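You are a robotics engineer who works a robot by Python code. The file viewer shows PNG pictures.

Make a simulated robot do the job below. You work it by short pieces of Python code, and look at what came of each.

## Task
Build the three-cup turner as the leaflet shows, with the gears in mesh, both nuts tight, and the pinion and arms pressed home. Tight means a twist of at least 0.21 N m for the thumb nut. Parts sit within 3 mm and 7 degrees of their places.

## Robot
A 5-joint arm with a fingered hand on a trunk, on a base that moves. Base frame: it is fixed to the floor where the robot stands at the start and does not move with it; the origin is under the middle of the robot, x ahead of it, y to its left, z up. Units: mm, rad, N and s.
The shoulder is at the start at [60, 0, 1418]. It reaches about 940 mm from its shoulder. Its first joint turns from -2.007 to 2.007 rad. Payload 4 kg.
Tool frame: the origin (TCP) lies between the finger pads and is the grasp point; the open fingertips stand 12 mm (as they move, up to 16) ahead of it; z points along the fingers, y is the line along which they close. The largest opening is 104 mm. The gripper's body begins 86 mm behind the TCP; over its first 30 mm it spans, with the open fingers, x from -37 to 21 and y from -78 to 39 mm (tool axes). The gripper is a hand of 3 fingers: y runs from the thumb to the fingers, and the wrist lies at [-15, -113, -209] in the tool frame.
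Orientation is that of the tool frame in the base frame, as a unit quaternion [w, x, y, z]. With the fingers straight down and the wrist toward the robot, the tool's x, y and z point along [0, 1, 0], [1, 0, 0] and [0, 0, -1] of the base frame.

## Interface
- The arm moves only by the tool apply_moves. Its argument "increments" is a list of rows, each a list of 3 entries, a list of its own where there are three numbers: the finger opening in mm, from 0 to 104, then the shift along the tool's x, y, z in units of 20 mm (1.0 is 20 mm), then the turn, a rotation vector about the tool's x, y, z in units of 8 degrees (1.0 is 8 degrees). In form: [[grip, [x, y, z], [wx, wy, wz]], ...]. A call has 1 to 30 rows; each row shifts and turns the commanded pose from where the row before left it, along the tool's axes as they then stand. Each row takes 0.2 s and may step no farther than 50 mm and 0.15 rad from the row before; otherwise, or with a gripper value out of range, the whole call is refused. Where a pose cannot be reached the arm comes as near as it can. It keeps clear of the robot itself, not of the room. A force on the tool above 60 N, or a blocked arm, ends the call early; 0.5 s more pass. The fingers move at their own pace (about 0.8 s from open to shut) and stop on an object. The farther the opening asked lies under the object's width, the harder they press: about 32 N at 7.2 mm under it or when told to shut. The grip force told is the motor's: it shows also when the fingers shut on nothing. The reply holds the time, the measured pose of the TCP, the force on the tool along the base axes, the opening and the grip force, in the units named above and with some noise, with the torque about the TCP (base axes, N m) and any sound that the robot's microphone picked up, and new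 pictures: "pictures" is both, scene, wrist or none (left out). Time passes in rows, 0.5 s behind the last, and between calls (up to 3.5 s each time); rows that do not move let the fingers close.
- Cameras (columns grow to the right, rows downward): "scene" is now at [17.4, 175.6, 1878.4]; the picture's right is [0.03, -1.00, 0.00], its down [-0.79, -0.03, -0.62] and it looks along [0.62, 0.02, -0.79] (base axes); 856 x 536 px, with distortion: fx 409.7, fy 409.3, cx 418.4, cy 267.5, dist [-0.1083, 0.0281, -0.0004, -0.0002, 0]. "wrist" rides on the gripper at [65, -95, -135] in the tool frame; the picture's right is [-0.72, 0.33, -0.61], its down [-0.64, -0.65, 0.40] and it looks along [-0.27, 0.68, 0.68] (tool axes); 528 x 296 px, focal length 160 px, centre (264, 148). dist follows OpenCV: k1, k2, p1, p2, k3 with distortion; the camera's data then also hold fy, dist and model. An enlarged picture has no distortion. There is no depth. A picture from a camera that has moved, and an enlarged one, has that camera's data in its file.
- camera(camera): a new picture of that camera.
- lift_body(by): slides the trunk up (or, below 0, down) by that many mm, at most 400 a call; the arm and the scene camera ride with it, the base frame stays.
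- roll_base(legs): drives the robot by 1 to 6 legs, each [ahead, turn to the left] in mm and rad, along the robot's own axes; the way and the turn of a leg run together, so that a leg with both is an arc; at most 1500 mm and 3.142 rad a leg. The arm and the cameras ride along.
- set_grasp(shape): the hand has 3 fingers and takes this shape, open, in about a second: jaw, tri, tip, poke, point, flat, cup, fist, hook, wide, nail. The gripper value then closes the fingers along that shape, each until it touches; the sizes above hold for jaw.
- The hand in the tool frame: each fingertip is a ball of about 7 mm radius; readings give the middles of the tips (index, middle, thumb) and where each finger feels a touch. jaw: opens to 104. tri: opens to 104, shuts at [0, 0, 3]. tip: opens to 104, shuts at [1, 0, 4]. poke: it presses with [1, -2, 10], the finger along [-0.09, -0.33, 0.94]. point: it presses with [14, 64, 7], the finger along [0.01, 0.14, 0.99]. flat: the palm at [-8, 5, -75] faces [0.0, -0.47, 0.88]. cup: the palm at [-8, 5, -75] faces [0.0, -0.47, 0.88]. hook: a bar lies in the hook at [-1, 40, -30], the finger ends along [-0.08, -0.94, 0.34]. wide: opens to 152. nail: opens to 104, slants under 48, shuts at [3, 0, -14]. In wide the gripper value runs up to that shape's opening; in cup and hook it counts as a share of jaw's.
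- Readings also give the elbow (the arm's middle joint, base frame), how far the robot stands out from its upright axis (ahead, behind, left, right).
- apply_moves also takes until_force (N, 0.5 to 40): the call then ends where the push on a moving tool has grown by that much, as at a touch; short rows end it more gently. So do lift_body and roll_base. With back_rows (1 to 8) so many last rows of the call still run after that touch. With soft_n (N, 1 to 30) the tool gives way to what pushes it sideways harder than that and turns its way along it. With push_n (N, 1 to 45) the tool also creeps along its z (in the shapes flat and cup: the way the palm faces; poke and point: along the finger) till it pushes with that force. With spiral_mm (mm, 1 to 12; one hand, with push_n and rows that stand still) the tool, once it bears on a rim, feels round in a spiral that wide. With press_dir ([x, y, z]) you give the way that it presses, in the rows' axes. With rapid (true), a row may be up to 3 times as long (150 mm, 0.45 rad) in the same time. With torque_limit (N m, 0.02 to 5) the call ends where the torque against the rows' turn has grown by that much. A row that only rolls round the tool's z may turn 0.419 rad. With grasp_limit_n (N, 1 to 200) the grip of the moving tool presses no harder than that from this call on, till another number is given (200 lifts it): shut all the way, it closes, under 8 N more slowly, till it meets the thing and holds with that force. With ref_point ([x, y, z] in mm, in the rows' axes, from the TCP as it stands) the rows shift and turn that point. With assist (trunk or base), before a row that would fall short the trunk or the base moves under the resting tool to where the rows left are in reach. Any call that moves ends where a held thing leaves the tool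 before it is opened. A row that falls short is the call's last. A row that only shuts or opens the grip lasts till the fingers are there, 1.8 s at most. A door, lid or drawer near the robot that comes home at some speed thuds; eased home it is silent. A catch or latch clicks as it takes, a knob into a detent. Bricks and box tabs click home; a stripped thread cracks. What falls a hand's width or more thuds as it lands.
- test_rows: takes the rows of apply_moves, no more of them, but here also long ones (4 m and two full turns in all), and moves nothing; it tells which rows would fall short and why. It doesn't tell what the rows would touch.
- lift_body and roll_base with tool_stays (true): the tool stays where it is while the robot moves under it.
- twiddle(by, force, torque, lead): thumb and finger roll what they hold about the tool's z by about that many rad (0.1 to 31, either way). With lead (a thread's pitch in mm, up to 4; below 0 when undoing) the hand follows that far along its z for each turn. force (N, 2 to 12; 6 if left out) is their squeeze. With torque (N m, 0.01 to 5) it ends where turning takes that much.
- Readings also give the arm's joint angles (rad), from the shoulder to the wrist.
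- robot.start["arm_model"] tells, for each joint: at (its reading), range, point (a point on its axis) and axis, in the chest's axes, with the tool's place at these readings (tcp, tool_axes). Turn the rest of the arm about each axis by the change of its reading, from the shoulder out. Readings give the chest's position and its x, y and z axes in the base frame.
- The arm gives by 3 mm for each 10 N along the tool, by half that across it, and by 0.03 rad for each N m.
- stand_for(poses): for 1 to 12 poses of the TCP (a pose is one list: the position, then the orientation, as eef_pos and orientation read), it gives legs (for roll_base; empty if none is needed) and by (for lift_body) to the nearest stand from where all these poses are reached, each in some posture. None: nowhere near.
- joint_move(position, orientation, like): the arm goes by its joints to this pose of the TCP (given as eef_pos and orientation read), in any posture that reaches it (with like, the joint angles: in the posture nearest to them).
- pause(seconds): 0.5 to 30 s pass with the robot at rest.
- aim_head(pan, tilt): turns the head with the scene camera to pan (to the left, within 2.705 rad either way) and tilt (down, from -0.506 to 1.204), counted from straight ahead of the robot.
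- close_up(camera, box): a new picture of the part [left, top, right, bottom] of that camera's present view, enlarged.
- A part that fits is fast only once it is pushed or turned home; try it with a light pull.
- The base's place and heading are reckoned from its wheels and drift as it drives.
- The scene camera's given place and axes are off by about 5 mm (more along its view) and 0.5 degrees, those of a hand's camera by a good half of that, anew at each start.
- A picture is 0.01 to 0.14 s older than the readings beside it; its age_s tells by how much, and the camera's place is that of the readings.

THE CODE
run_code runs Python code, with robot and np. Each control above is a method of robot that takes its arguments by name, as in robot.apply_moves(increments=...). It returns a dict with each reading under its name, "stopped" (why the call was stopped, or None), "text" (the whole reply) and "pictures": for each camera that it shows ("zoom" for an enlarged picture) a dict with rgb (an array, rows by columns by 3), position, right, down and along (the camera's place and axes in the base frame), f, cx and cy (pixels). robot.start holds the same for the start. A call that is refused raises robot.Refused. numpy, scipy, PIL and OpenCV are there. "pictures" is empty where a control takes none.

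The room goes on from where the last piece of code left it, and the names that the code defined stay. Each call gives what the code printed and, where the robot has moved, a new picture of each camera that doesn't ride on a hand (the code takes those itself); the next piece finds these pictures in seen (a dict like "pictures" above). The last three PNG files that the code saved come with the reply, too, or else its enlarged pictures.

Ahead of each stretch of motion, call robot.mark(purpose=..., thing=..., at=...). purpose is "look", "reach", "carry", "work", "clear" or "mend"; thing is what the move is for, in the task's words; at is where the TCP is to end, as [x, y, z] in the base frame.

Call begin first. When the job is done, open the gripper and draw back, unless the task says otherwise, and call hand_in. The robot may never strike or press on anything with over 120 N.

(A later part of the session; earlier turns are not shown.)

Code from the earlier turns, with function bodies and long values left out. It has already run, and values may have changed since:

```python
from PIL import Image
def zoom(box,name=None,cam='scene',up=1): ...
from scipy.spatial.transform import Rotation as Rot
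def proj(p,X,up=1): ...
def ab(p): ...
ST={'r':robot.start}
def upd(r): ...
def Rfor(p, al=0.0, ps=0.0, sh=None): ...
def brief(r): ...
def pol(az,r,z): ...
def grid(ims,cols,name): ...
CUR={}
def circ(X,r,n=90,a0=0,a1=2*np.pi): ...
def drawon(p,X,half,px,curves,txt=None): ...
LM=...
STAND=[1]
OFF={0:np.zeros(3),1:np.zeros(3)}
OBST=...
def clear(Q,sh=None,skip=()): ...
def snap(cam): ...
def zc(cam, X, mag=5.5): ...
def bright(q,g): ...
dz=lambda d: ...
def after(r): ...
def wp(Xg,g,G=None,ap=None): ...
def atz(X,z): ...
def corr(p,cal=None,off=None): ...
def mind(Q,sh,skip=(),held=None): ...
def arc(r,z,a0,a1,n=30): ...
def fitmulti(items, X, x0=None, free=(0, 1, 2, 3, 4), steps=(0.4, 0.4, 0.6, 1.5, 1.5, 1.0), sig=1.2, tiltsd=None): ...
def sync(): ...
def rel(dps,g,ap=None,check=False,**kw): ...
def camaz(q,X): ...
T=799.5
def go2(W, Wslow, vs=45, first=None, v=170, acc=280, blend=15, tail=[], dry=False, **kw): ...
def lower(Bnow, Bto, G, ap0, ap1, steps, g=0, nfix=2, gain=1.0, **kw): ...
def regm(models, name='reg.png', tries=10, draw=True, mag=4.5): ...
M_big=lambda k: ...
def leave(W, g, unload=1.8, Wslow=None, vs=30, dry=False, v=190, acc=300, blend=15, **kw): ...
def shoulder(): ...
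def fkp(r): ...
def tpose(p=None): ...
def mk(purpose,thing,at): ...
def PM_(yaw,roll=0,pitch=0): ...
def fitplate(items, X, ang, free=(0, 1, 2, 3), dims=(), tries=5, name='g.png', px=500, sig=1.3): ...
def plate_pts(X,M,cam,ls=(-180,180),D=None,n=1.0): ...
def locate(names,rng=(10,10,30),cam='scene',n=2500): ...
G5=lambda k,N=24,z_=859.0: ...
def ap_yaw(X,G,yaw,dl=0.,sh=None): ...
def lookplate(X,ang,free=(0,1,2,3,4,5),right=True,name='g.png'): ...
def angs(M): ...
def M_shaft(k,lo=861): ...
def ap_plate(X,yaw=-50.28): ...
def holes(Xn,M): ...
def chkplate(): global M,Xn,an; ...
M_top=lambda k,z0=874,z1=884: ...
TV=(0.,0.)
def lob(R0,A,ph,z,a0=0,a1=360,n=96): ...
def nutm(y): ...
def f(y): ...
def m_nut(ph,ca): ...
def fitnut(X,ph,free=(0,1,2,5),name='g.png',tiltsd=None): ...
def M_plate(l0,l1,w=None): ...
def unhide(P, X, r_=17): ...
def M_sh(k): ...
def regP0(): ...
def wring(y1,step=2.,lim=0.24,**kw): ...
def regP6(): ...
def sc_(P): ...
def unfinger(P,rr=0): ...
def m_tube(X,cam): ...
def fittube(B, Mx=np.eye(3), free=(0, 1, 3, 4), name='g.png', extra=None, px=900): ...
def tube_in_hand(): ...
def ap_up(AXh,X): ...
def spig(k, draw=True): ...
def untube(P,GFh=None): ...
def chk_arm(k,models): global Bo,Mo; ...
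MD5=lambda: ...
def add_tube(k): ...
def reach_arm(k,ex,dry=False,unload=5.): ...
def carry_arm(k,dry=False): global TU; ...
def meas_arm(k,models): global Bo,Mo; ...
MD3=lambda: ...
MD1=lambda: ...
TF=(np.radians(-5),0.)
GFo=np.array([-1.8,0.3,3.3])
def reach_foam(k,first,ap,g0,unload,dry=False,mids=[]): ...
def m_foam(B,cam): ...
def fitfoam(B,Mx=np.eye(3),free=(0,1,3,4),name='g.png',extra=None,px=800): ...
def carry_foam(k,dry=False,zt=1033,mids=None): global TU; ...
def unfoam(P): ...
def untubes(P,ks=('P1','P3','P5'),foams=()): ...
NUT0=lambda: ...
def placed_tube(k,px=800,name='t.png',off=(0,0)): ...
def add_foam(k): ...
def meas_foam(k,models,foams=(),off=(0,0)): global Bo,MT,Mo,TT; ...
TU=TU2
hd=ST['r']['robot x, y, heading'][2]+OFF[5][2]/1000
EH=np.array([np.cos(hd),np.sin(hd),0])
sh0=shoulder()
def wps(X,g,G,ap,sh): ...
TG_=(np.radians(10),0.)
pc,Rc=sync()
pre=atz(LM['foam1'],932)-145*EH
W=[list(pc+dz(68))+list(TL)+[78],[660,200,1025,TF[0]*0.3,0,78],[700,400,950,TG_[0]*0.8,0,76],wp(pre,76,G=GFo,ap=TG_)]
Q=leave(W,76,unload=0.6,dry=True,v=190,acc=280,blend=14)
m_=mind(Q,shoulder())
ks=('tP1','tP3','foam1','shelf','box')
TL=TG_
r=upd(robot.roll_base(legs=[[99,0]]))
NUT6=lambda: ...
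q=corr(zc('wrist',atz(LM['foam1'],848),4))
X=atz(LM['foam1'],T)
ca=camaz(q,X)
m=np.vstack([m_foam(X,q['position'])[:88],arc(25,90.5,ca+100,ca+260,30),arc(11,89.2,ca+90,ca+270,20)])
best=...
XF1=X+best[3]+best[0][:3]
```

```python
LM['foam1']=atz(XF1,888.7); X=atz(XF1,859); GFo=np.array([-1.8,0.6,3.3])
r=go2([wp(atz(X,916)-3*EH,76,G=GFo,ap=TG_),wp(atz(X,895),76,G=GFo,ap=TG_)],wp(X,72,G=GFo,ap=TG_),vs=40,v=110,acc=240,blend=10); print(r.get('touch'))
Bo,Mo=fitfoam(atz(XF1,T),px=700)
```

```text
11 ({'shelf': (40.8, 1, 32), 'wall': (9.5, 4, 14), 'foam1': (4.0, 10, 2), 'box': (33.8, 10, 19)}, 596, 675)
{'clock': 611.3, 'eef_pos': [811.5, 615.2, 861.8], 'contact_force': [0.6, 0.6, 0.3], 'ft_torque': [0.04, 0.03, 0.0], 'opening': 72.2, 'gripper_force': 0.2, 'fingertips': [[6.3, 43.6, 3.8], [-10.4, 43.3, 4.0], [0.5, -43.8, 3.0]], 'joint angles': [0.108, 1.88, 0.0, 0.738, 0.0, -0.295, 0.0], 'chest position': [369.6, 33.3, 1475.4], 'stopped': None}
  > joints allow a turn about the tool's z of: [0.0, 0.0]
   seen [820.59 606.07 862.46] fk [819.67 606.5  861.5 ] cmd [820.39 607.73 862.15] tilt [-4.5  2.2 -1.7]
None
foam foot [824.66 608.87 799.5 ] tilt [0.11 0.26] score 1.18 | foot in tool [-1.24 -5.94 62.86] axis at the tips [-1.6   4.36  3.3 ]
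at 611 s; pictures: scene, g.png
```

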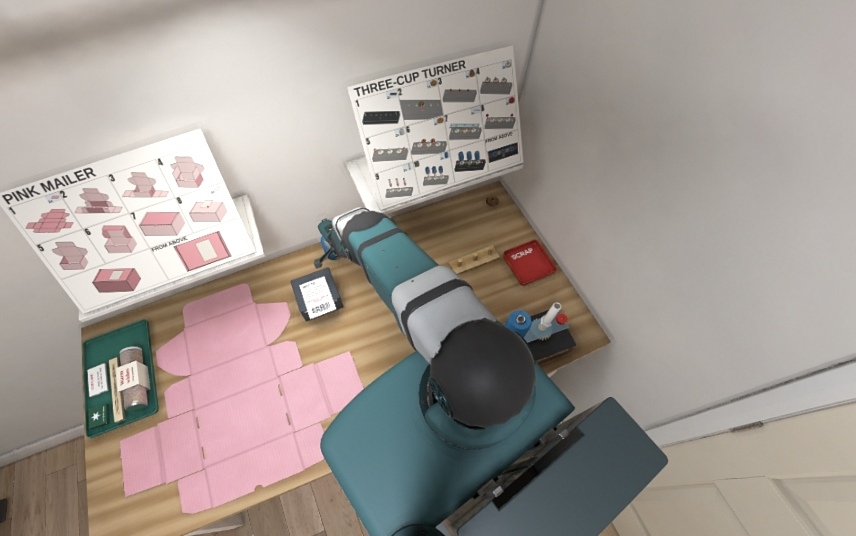

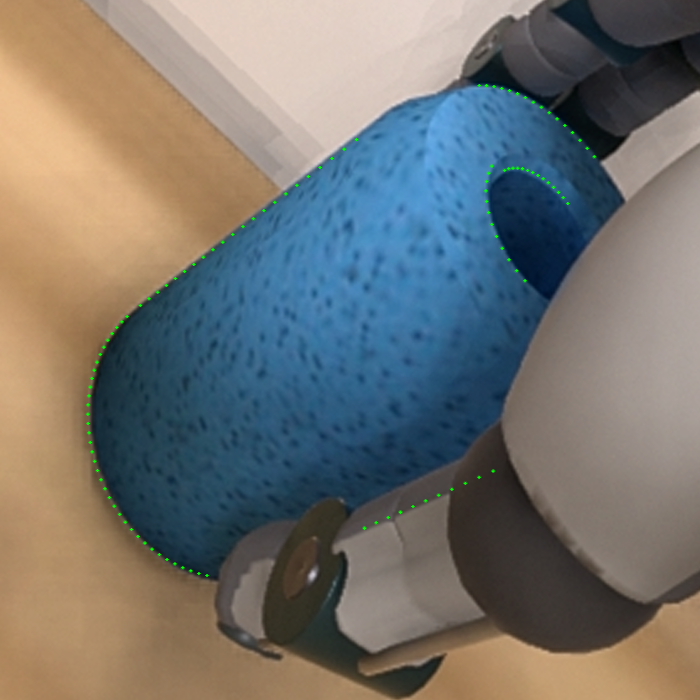

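```python
p,R=tpose(); d=R[:,1]*[1,1,0]*2.4
r=rel([d*0.5,d*0.5,[0,0,0]],[68,64,0],grasp_limit_n=8); print(r.get('touch'))
Bo,Mo=fitfoam(Bo,Mo,px=600); GF,AXh=tube_in_hand(); OBST.pop('foam1',None)
MID=[[765,500,915,TG_[0],0,0],[752,330,975,TG_[0],0,0],[790,130,1098,TG_[0],0,0]]
Q=carry_foam('P5',dry=True,zt=1034,mids=MID)
```

```text
{'clock': 612.7, 'eef_pos': [811.3, 616.9, 861.8], 'contact_force': [-0.1, -0.8, 1.0], 'ft_torque': [0.03, 0.02, 0.0], 'opening': 53.0, 'gripper_force': 8.1, 'fingertips': [[6.4, 30.4, 3.7], [-11.5, 32.3, 4.1], [0.2, -35.4, 3.2]], 'joint angles': [0.108, 1.89, 0.0, 0.712, 0.0, -0.279, 0.002], 'chest position': [369.6, 33.3, 1475.4], 'stopped': None}
  > touch: [[4.0, 25.9, 2.0], [-10.4, 25.9, 3.3], [0.1, -30.1, 4.5]]
  > joints allow a turn about the tool's z of: [0.0, 0.0]
   seen [821.97 609.22 862.08] fk [821.67 609.01 861.81] cmd [821.57 609.37 861.8 ] tilt [-0.9  2.6 -1.4]
[[4.0, 25.9, 2.0], [-10.4, 25.9, 3.3], [0.1, -30.1, 4.5]]
foam foot [824.29 607.76 799.5 ] tilt [ 1.12 -0.26] score 1.16 | foot in tool [ -2.8  -10.35  61.71] axis at the tips [-3.26 -1.27  3.3 ]
28 ({'shelf': (39.2, 6, 29), 'wall': (22.5, 0, 14)}, 305, 674)
every row is in reach
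{'shelf': 39.0, 'wall': 23.0, 'table': 23.0, 'box': 26.0, 'tP5': 4.0, 'tP3': 26.0}
[[ 822.  610.  867.  302.  369.  461.   43.]
 [ 822.  609.  883.  314.  381.  472.   43.]
 [ 812.  590.  896.  316.  382.  475.   41.]
 [ 795.  559.  903.  296.  365.  461.   42.]
 [ 779.  526.  910.  268.  340.  439.   44.]
 [ 765.  493.  918.  239.  313.  413.   46.]
 [ 762.  458.  930.  214.  288.  388.   39.]
 [ 759.  423.  942.  193.  265.  365.   42.]
 [ 756.  388.  955.  175.  246.  345.   54.]
 [ 754.  353.  967.  162.  229.  327.   72.]
 [ 754.  319.  982.  155.  218.  313.   90.]
 [ 760.  287. 1001.  150.  207.  299.  102.]
 [ 766.  256. 1021.  143.  193.  281.  114.]
 [ 772.  225. 1040.  128.  164.  250.  131.]
 [ 778.  193. 1059.  111.  137.  219.  149.]
 [ 784.  162. 1078.  102.  112.  189.  169.]
 [ 789.  130. 1096.   96.   90.  159.  192.]
 [ 787.   93. 1097.   88.   61.  122.  220.]
 [ 785.   56. 1096.   88.   38.   86.  250.]
 [ 782.   18. 1095.   98.   26.   51.  279.]
 [ 779.  -18. 1095.  116.   27.   23.  308.]
 [ 777.  -45. 1096.  132.   38.   18.  330.]
 [ 776.  -61. 1096.  143.   48.   17.  343.]
 [ 776.  -66. 1097.  146.   51.   18.  347.]
 [ 776.  -66. 1092.  146.   49.   13.  347.]
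 [ 776.  -66. 1088.  145.   47.    9.  347.]
 [ 776.  -66. 1085.  145.   46.    6.  347.]
 [ 776.  -66. 1084.  145.   46.    4.  347.]]
at 613 s; pictures: scene, g.png
```

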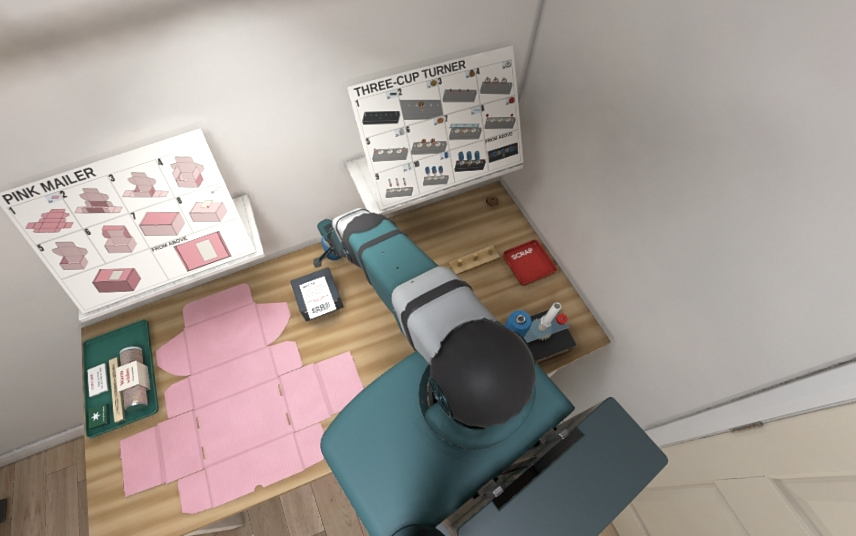

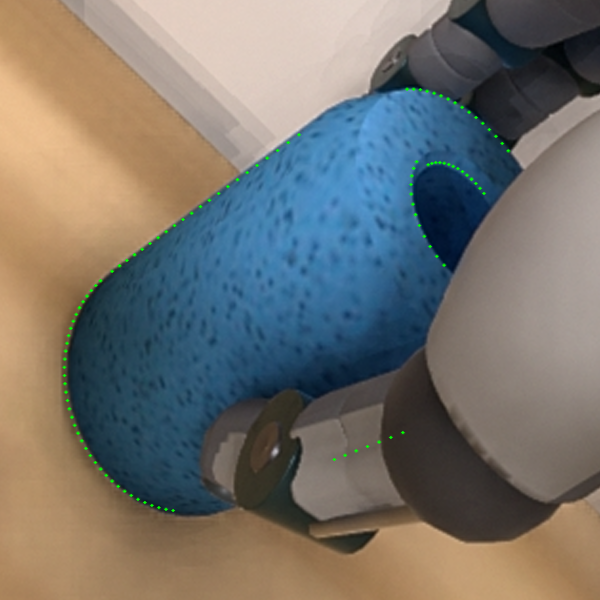

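```python
mk('carry','foam sleeve',atz(LM['P5'],980))
r=carry_foam('P5',zt=1034,mids=MID); TL=TU; print(r.get('touch'))
Image.fromarray(CUR['wrist']['rgb']).resize((1056,592)).save('w.png')
p,R=tpose(); M_=Rot.align_vectors([R@AXh],[[0,0,1.]])[0].as_matrix(); Bo,Mo=fitfoam(p+R@GF,M_,px=600)
```

```text
28 ({'shelf': (39.2, 6, 29), 'wall': (22.5, 0, 14)}, 305, 674)
every row is in reach
{'shelf': 39.0, 'wall': 23.0, 'table': 23.0, 'box': 26.0, 'tP5': 4.0, 'tP3': 26.0}
{'clock': 618.6, 'eef_pos': [778.5, -57.3, 1083.0], 'contact_force': [0.5, 0.4, -0.9], 'ft_torque': [-0.01, 0.02, 0.02], 'opening': 50.3, 'gripper_force': 8.3, 'fingertips': [[5.7, 30.5, 4.7], [-11.5, 32.3, 4.1], [-0.2, -35.0, 3.0]], 'joint angles': [1.4, 1.007, 0.0, 2.381, 0.0, -1.045, -0.009], 'chest position': [369.8, 33.0, 1475.4], 'stopped': None}
  > touch: [[4.4, 25.3, 2.9], [-10.9, 26.6, 3.0], [-1.0, -30.0, 4.1]]
  > joints allow a turn about the tool's z of: [0.0, 0.0]
   seen [ 774.21  -65.3  1083.04] fk [ 774.33  -65.76 1082.41] cmd [ 776.06  -66.02 1083.54] tilt [ 1.1  0.4 -2.1]
[[4.4, 25.3, 2.9], [-10.9, 26.6, 3.0], [-1.0, -30.0, 4.1]]
foam foot [ 773.9   -68.23 1020.49] tilt [ 0.67 -1.39] score 1.04 | foot in tool [-2.38 -8.68 61.97] axis at the tips [-4.   -0.67  3.3 ]
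at 619 s; pictures: scene, w.png, g.png
```

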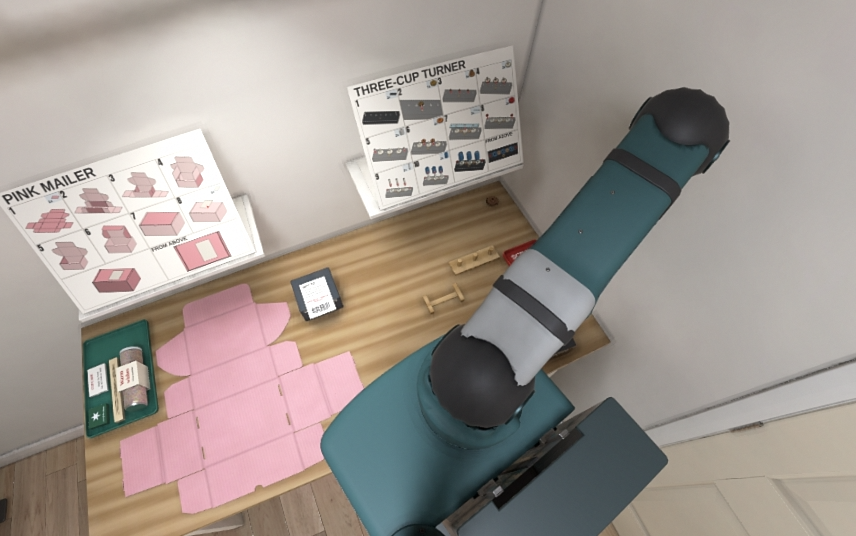

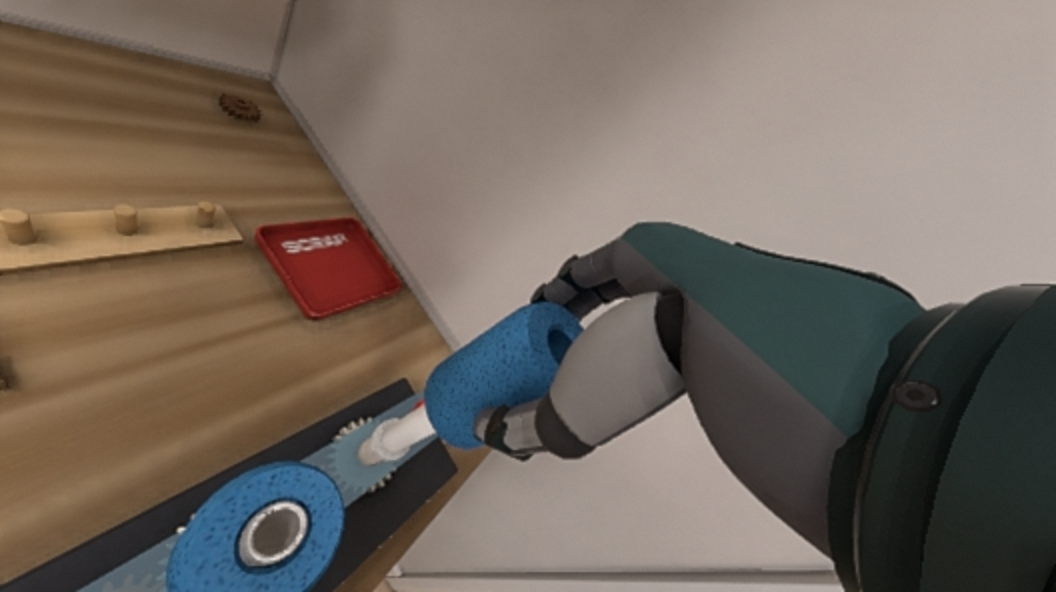

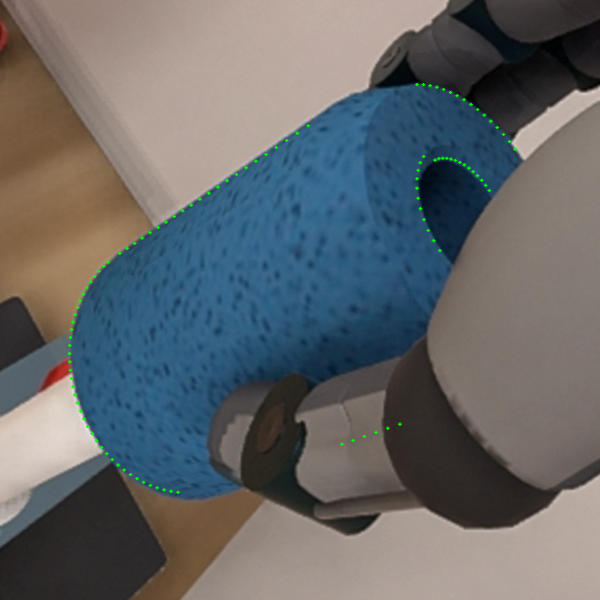

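```python
GF,AXh=tube_in_hand()
meas_foam('P5',[M_big('P5'),M_plate(40,180),circ(atz(LM['P3'],1011.3)+[-0.8,0,0],7.7,30)],foams=('P1','P3'),off=(0.1,-0.1)) if False else None
regm([untubes(M_big('P5'),foams=('P1','P3')),untubes(M_plate(40,180),foams=('P1','P3')),circ(atz(LM['P3'],1011.3)+[-0.8,0,0],7.7,30)]); p,R=tpose()
M_=Rot.align_vectors([R@AXh],[[0,0,1.]])[0].as_matrix(); Bo,Mo=fitfoam(p+R@GF,M_,px=600); TT,MT=placed_tube('P5',off=(0.1,-0.1),px=700); print('foam foot - tube top',(Bo-TT).round(2),'seen - cmd',(p-sync()[0]).round(2))
```

```text
jig [ 1.13 -0.45 -0.14 -1.3   1.32  1.53] [0.96 1.05 1.15]
foam foot [ 774.82  -68.75 1020.41] tilt [ 0.68 -1.24] score 1.03 | foot in tool [-2.36 -8.82 61.94] axis at the tips [-4.02 -0.7   3.3 ]
tube P5 lean [-0.38  0.27] top [ 774.79  -67.97 1011.3 ] score 1.07
foam foot - tube top [ 0.04 -0.79  9.12] seen - cmd [-0.32 -0.21 -0.66]
at 619 s; pictures: scene, reg.png, g.png, t.png
```

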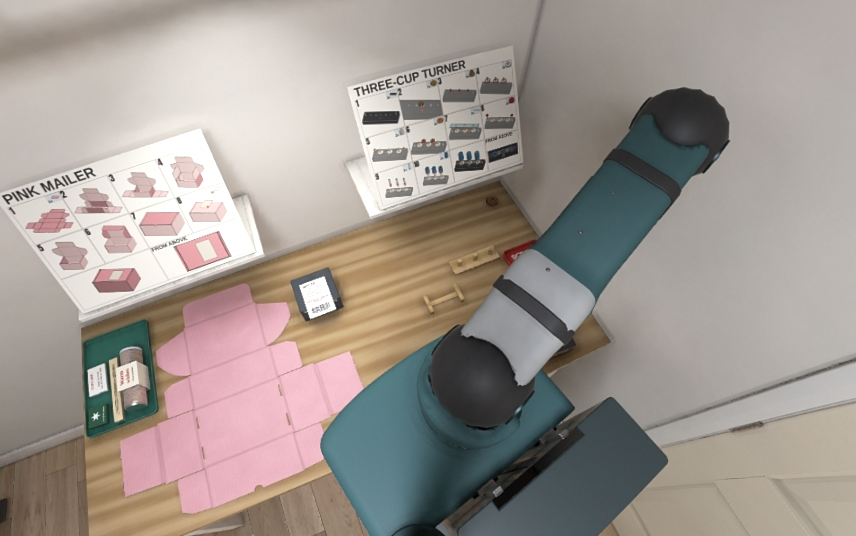

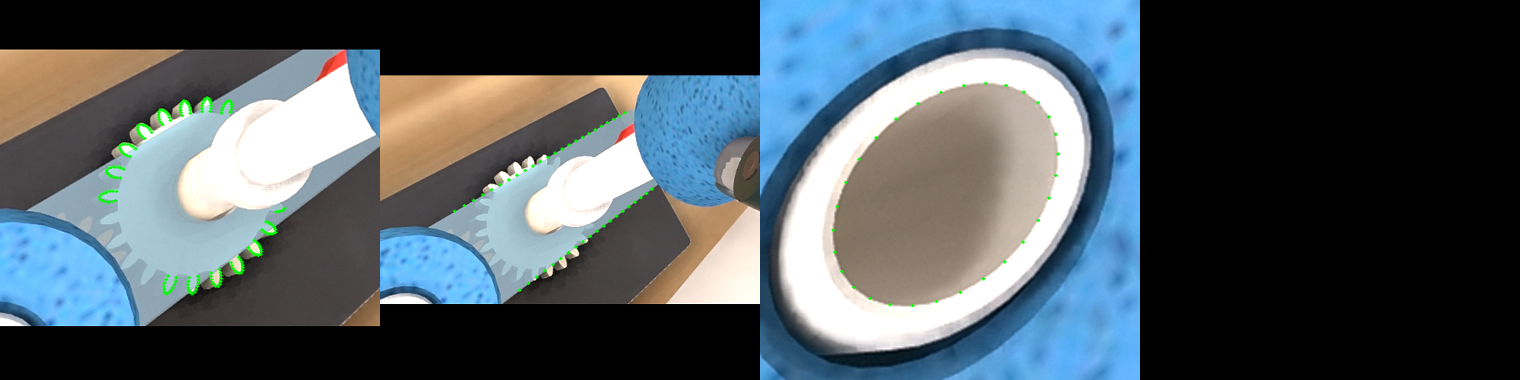

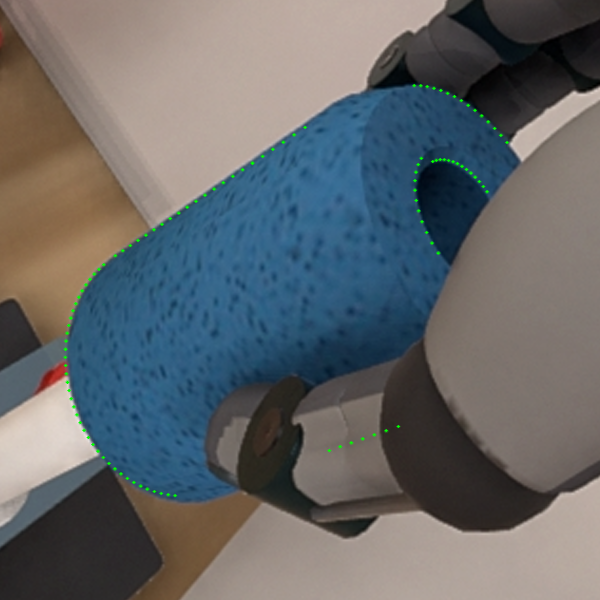

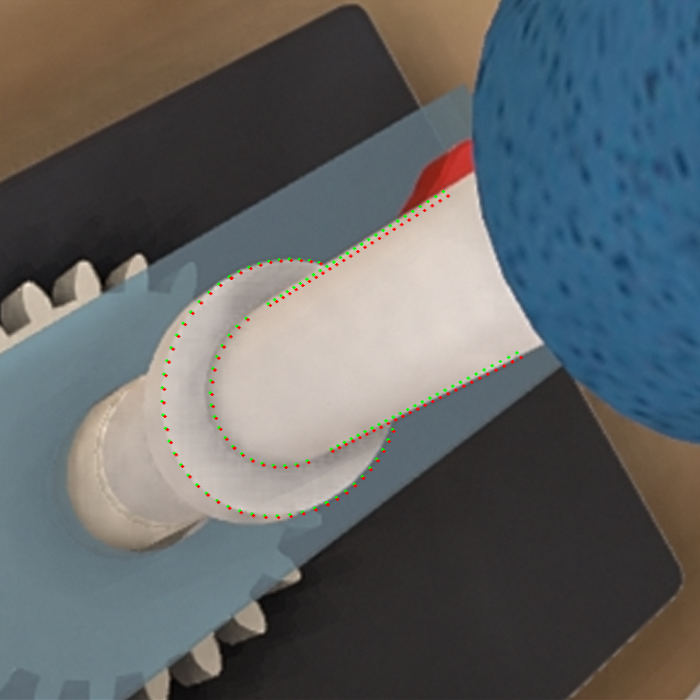

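```python
GF,AXh=tube_in_hand(); TU2=ap_up(AXh,LM['P5']); print(np.degrees(TU),np.degrees(TU2))
pc,Rc=sync(); print(clear(np.array([wp(atz(LM['P5'],z_),g_,G=GF,ap=TU2) for z_,g_ in((940,56),(916,56),(916,72))]),skip=('tP5',)))
r=lower(Bo,Bo+[-0.4,0.1,0],GF,TU,TU2,[2,2,3,3,4,4]+[5]*16+[3,2,2],g=0,nfix=3,gain=1,until_force=4); TL=TU2; print(r.get('touch'),r.get('heard'))
p,R=tpose(); print('foot z',(p+R@GF)[2]); q=corr(zc('wrist',p+R@GF+dz(30),2.5)); Image.fromarray(q['rgb']).resize((1056,592)).save('w.png')
```

```text
[ 8.836 -0.61 ] [ 7.902 -2.271]
({'tP3': (15.1, 2, 23)}, 383, 401)
{'clock': 623.9, 'eef_pos': [780.1, -56.8, 978.2], 'contact_force': [0.0, 0.2, 2.9], 'ft_torque': [0.01, 0.0, 0.0], 'opening': 50.1, 'gripper_force': 8.1, 'fingertips': [[5.7, 30.5, 4.7], [-11.6, 30.5, 3.6], [-0.2, -35.0, 3.0]], 'joint angles': [1.395, 1.337, 0.0, 2.128, 0.0, -1.105, -0.038], 'chest position': [369.5, 33.1, 1475.5], 'stopped': None}
  > touch: [[4.7, 26.1, 2.9], [-9.7, 25.3, 2.9], [-0.1, -30.1, 4.4]]
  > joints allow a turn about the tool's z of: [0.0, 0.0]
   seen [777.57 -66.95 979.39] fk [775.74 -65.3  977.34] cmd [776.6  -64.68 978.55] tilt [ 1.8  1.1 -1.4]
[[4.7, 26.1, 2.9], [-9.7, 25.3, 2.9], [-0.1, -30.1, 4.4]] None
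foot z 916.9094526908086
at 624 s; pictures: scene, w.png
```

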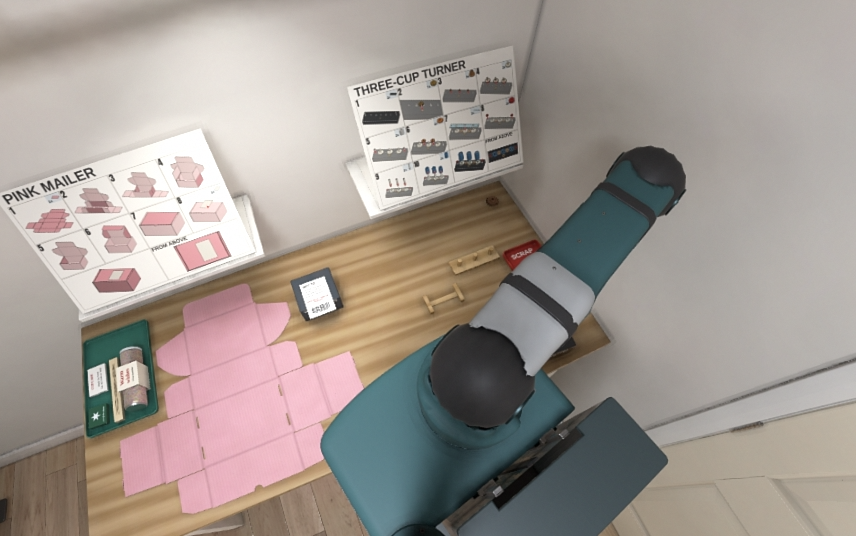

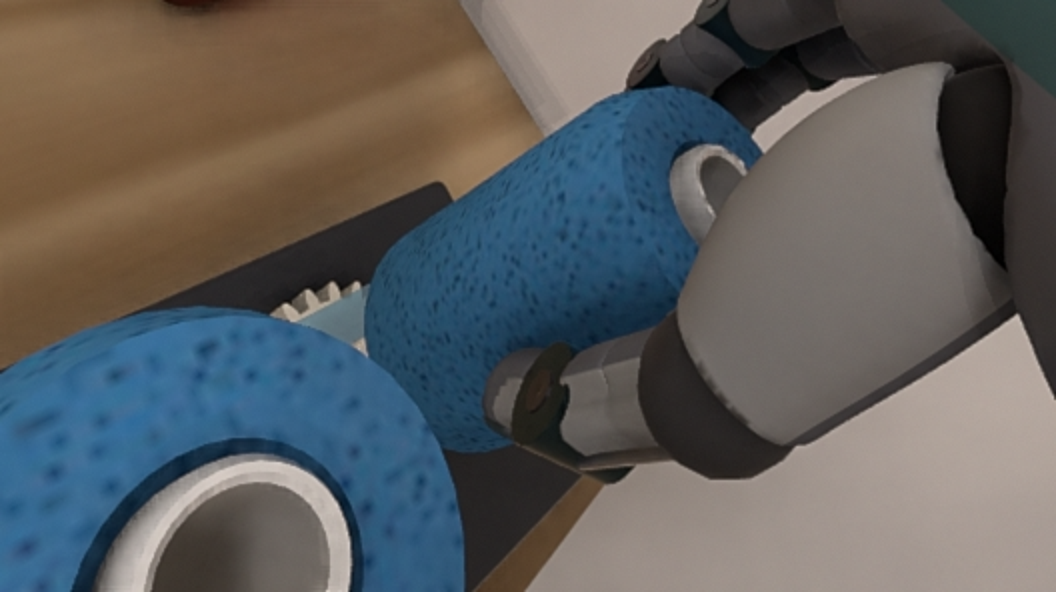

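```python
add_foam('P5'); pc,Rc=sync(); end=pol(78,380,1075)
W=[list(pc+dz(82))+list(TL)+[72],list(pol(20,375,1075))+[TL[0]*0.5,0,90],list(pol(50,378,1075))+[0,0,100],list(end)+[0,0,104]]
Q=leave(W,72,unload=0.8,dry=True,v=200,acc=280,blend=14); m_=mind(Q,shoulder()); ks=('tP1','tP3','tP5','shelf','mshelf','box'); print(m_[:,[list(OBST).index(k) for k in ks]].min(0).round(0), m_[:,list(OBST).index('tP5')].round(0)[:8],clear(Q)[1:])
assert m_[:,[list(OBST).index(k) for k in ks]].min()>3
mk('clear','foam sleeve',end)
r=leave(W,72,unload=0.8,v=200,acc=280,blend=14); TL=TV
snap('scene'); z=zc('scene',atz(LM['P3'],930),3.2); Image.fromarray(z['rgb']).resize((1284,804)).save('s.png')
```

```text
22 {'tP5': 9.0, 'tP3': 28.0}
every row is in reach
[ 59.  16.   5.  90. 131. 200.] [  5.   5.   9.  39.  52.  72. 105. 144.] (310, 398)
22 {'tP5': 9.0, 'tP3': 28.0}
{'clock': 629.8, 'eef_pos': [471.8, 456.2, 1075.0], 'contact_force': [-0.7, 0.5, -0.2], 'ft_torque': [-0.03, 0.05, -0.03], 'opening': 101.2, 'gripper_force': 0.1, 'fingertips': [[5.8, 56.6, 3.0], [-11.4, 59.2, 4.2], [-0.1, -60.1, 0.6]], 'joint angles': [-0.342, 0.962, 0.0, 2.386, 0.0, -0.852, 0.003], 'chest position': [369.4, 33.5, 1475.4], 'stopped': None}
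  > joints allow a turn about the tool's z of: [0.0, 0.0]
   seen [ 478.97  452.78 1074.93] fk [ 479.1   452.83 1074.86] cmd [ 480.92  454.86 1075.  ] tilt [-0.3  1.7  1.7]
at 630 s; pictures: scene, s.png
```

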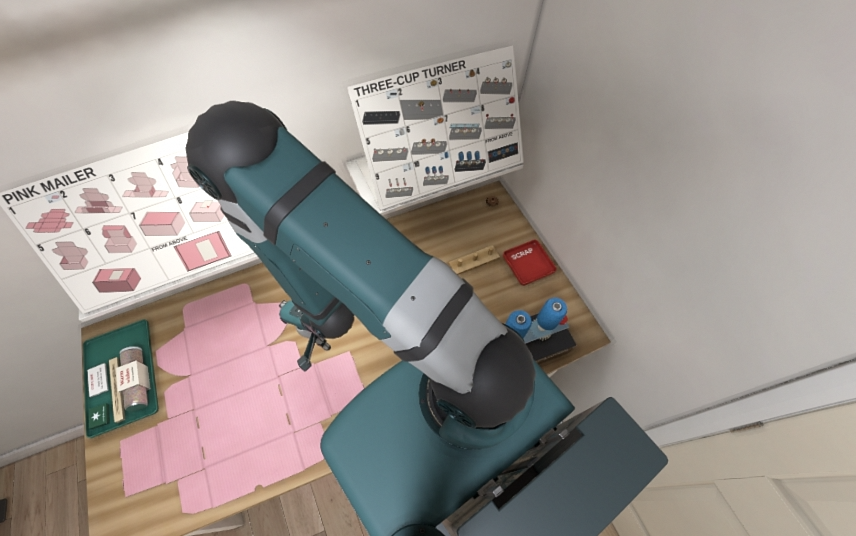

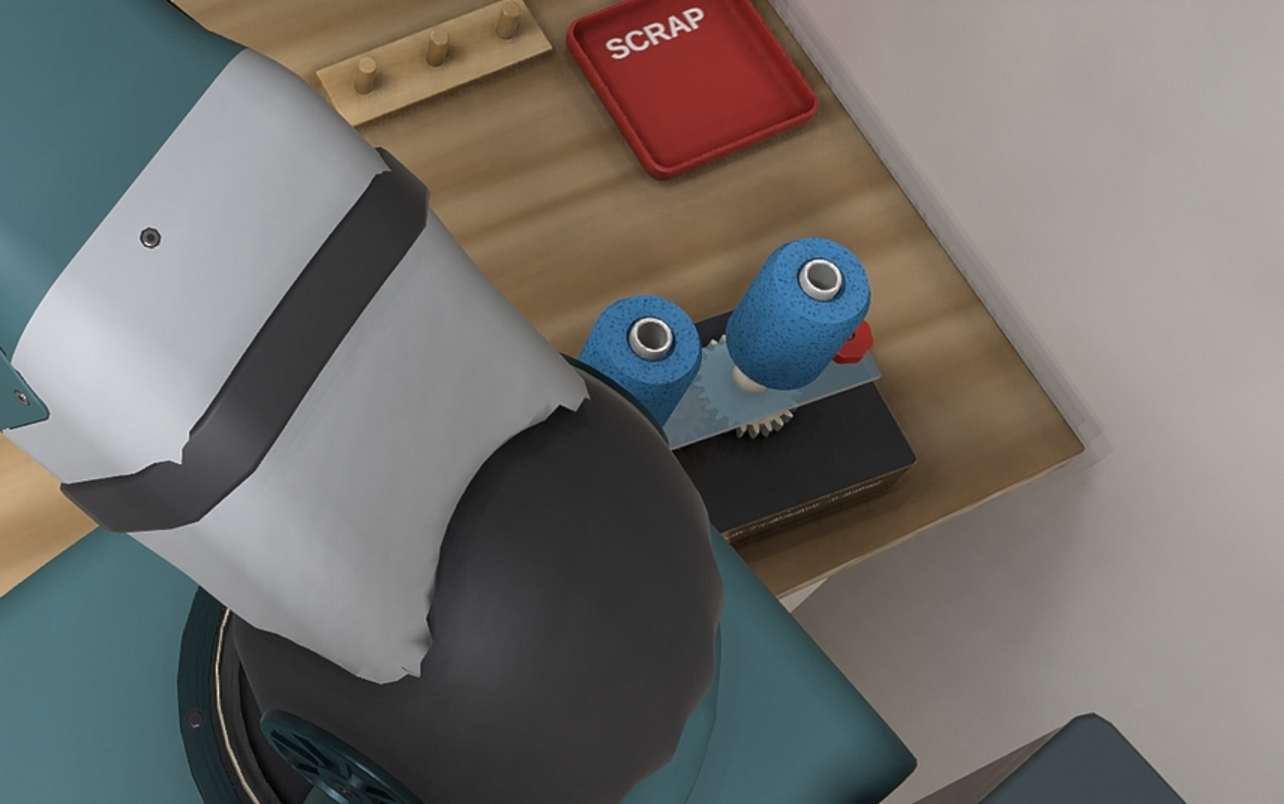

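```python
mk('clear','three-cup turner',end-300*EH)
r=upd(robot.roll_base(legs=[[-300,0]])); STAND[0]=7; OFF[7]=OFF[6].copy(); after(r); brief(r)
snap('scene'); z=zc('scene',atz(LM['P3'],915),5); Image.fromarray(z['rgb']).resize((1498,938)).save('s.png')
z=zoom([335,15,465,97],cam='scene'); Image.fromarray(z['rgb']).save('s2.png')
```

```text
{'clock': 631.9, 'eef_pos': [303.6, 200.8, 1075.4], 'contact_force': [0.7, 0.0, -0.4], 'ft_torque': [0.01, -0.02, 0.02], 'opening': 101.2, 'gripper_force': 0.0, 'fingertips': [[5.8, 56.6, 3.0], [-11.4, 59.2, 4.2], [-0.1, -60.1, 0.6]], 'joint angles': [-0.344, 0.962, 0.0, 2.386, 0.0, -0.852, 0.003], 'chest position': [206.9, -220.7, 1476.0], 'stopped': None}
at 632 s; pictures: scene, s.png, s2.png
```

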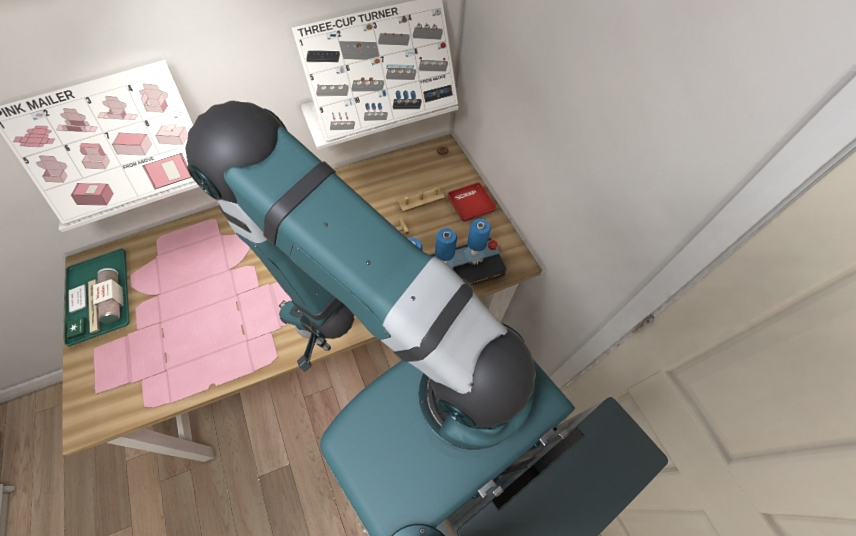

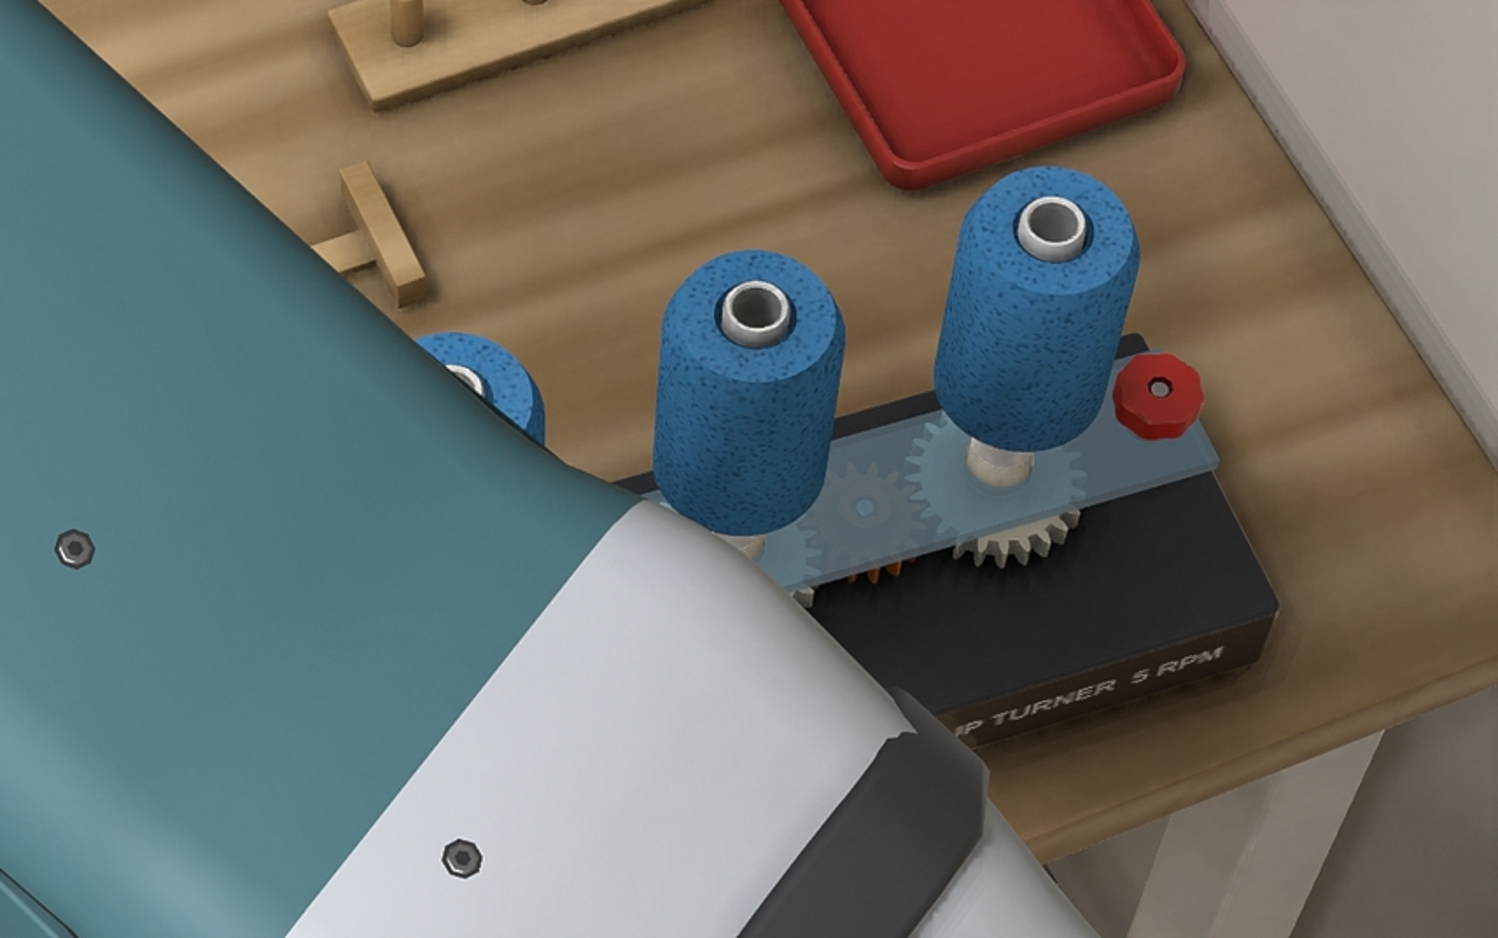

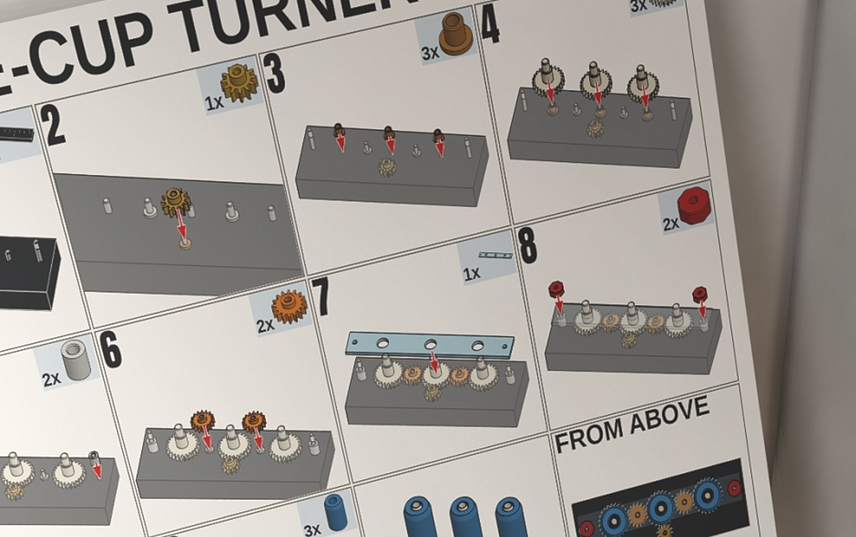

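```python
locate([NUT6(),G5('P5'),circ(atz(LM['P3'],1011.3)+[-0.8,0,0],7.7,30)],rng=(10,10,10),n=1500)
ims=[]
for k in('P1','P3','P5'):
    q=corr(zc('scene',atz(LM[k],1005),6)); X=atz(LM[k],0); ims.append(drawon(q,atz(LM[k],1005),40,450,[(X+arc(25,1008.6,0,360,36),(0,255,0)),(X+arc(7.7,1011.3,0,360,18),(255,0,0))]))
grid(ims,3,'g.png')
w=snap('wrist'); Image.fromarray(w['rgb']).resize((1056,592)).save('w.png'); print([proj(corr(w),atz(LM[k],900)).round(0) for k in('P0','P1','PM')])
z=zoom([372,78,462,134],cam='scene'); Image.fromarray(z['rgb']).save('s2.png')
```

```text
stand 7 [  1.64  -6.4  -21.54] [0.98 0.71 1.4 ]
[array([312., 278.]), array([323., 306.]), array([336., 381.])]
at 632 s; pictures: g.png, w.png, s2.png
```

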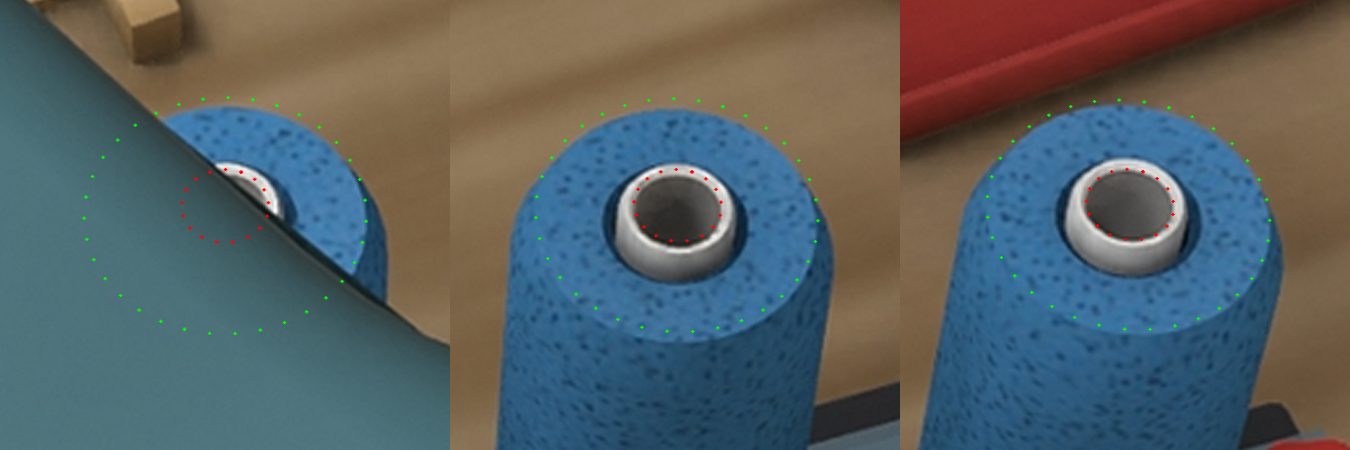

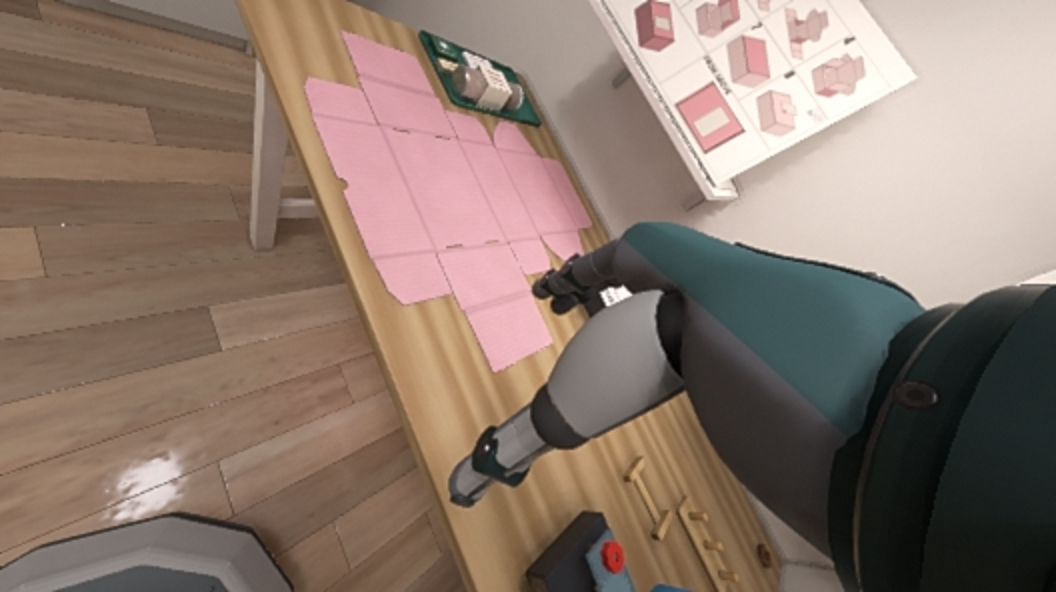

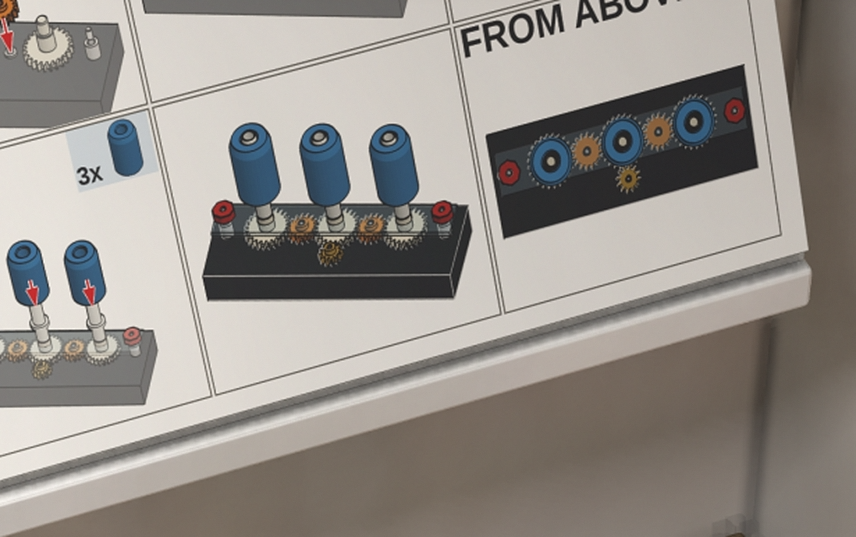

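```python
from PIL import Image
r = robot.camera(camera="scene")
p = r["pictures"]["scene"]
Image.fromarray(np.asarray(p["rgb"]).astype(np.uint8)).save("final_scene.png")
print(r["text"][:1200])
r2 = robot.camera(camera="wrist")
p2 = r2["pictures"]["wrist"]
Image.fromarray(np.asarray(p2["rgb"]).astype(np.uint8)).resize((1056,592)).save("final_wrist.png")
```

```text
taken
at 632 s; pictures: final_scene.png, final_wrist.png
```

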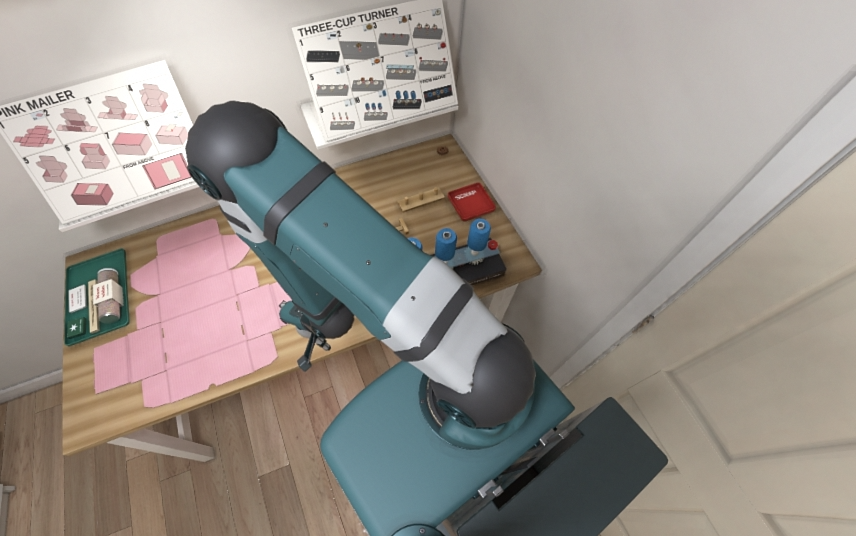

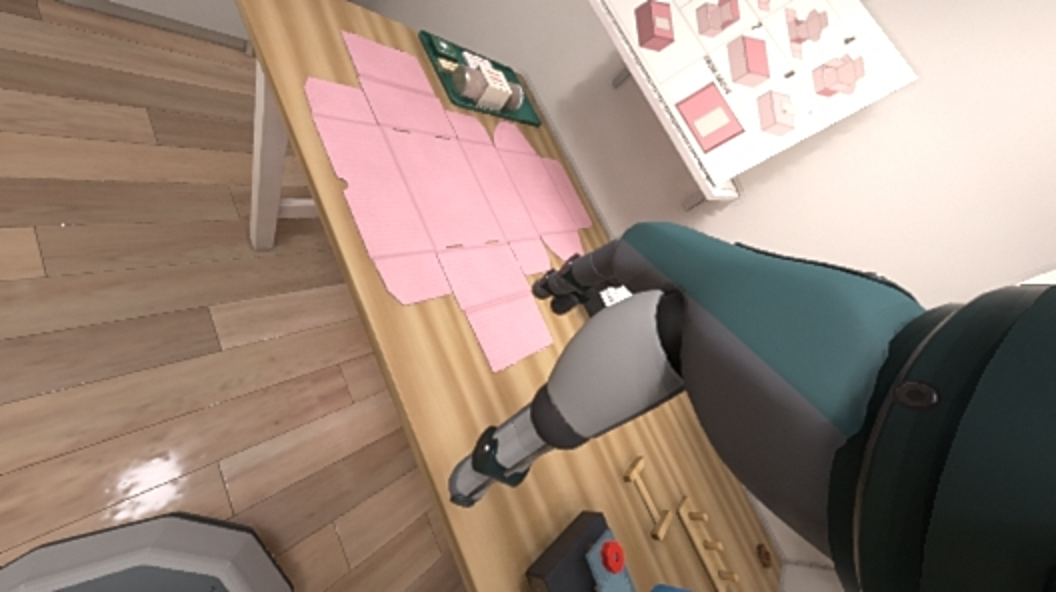

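Request:
hand_in()

```text
Handed in.
```

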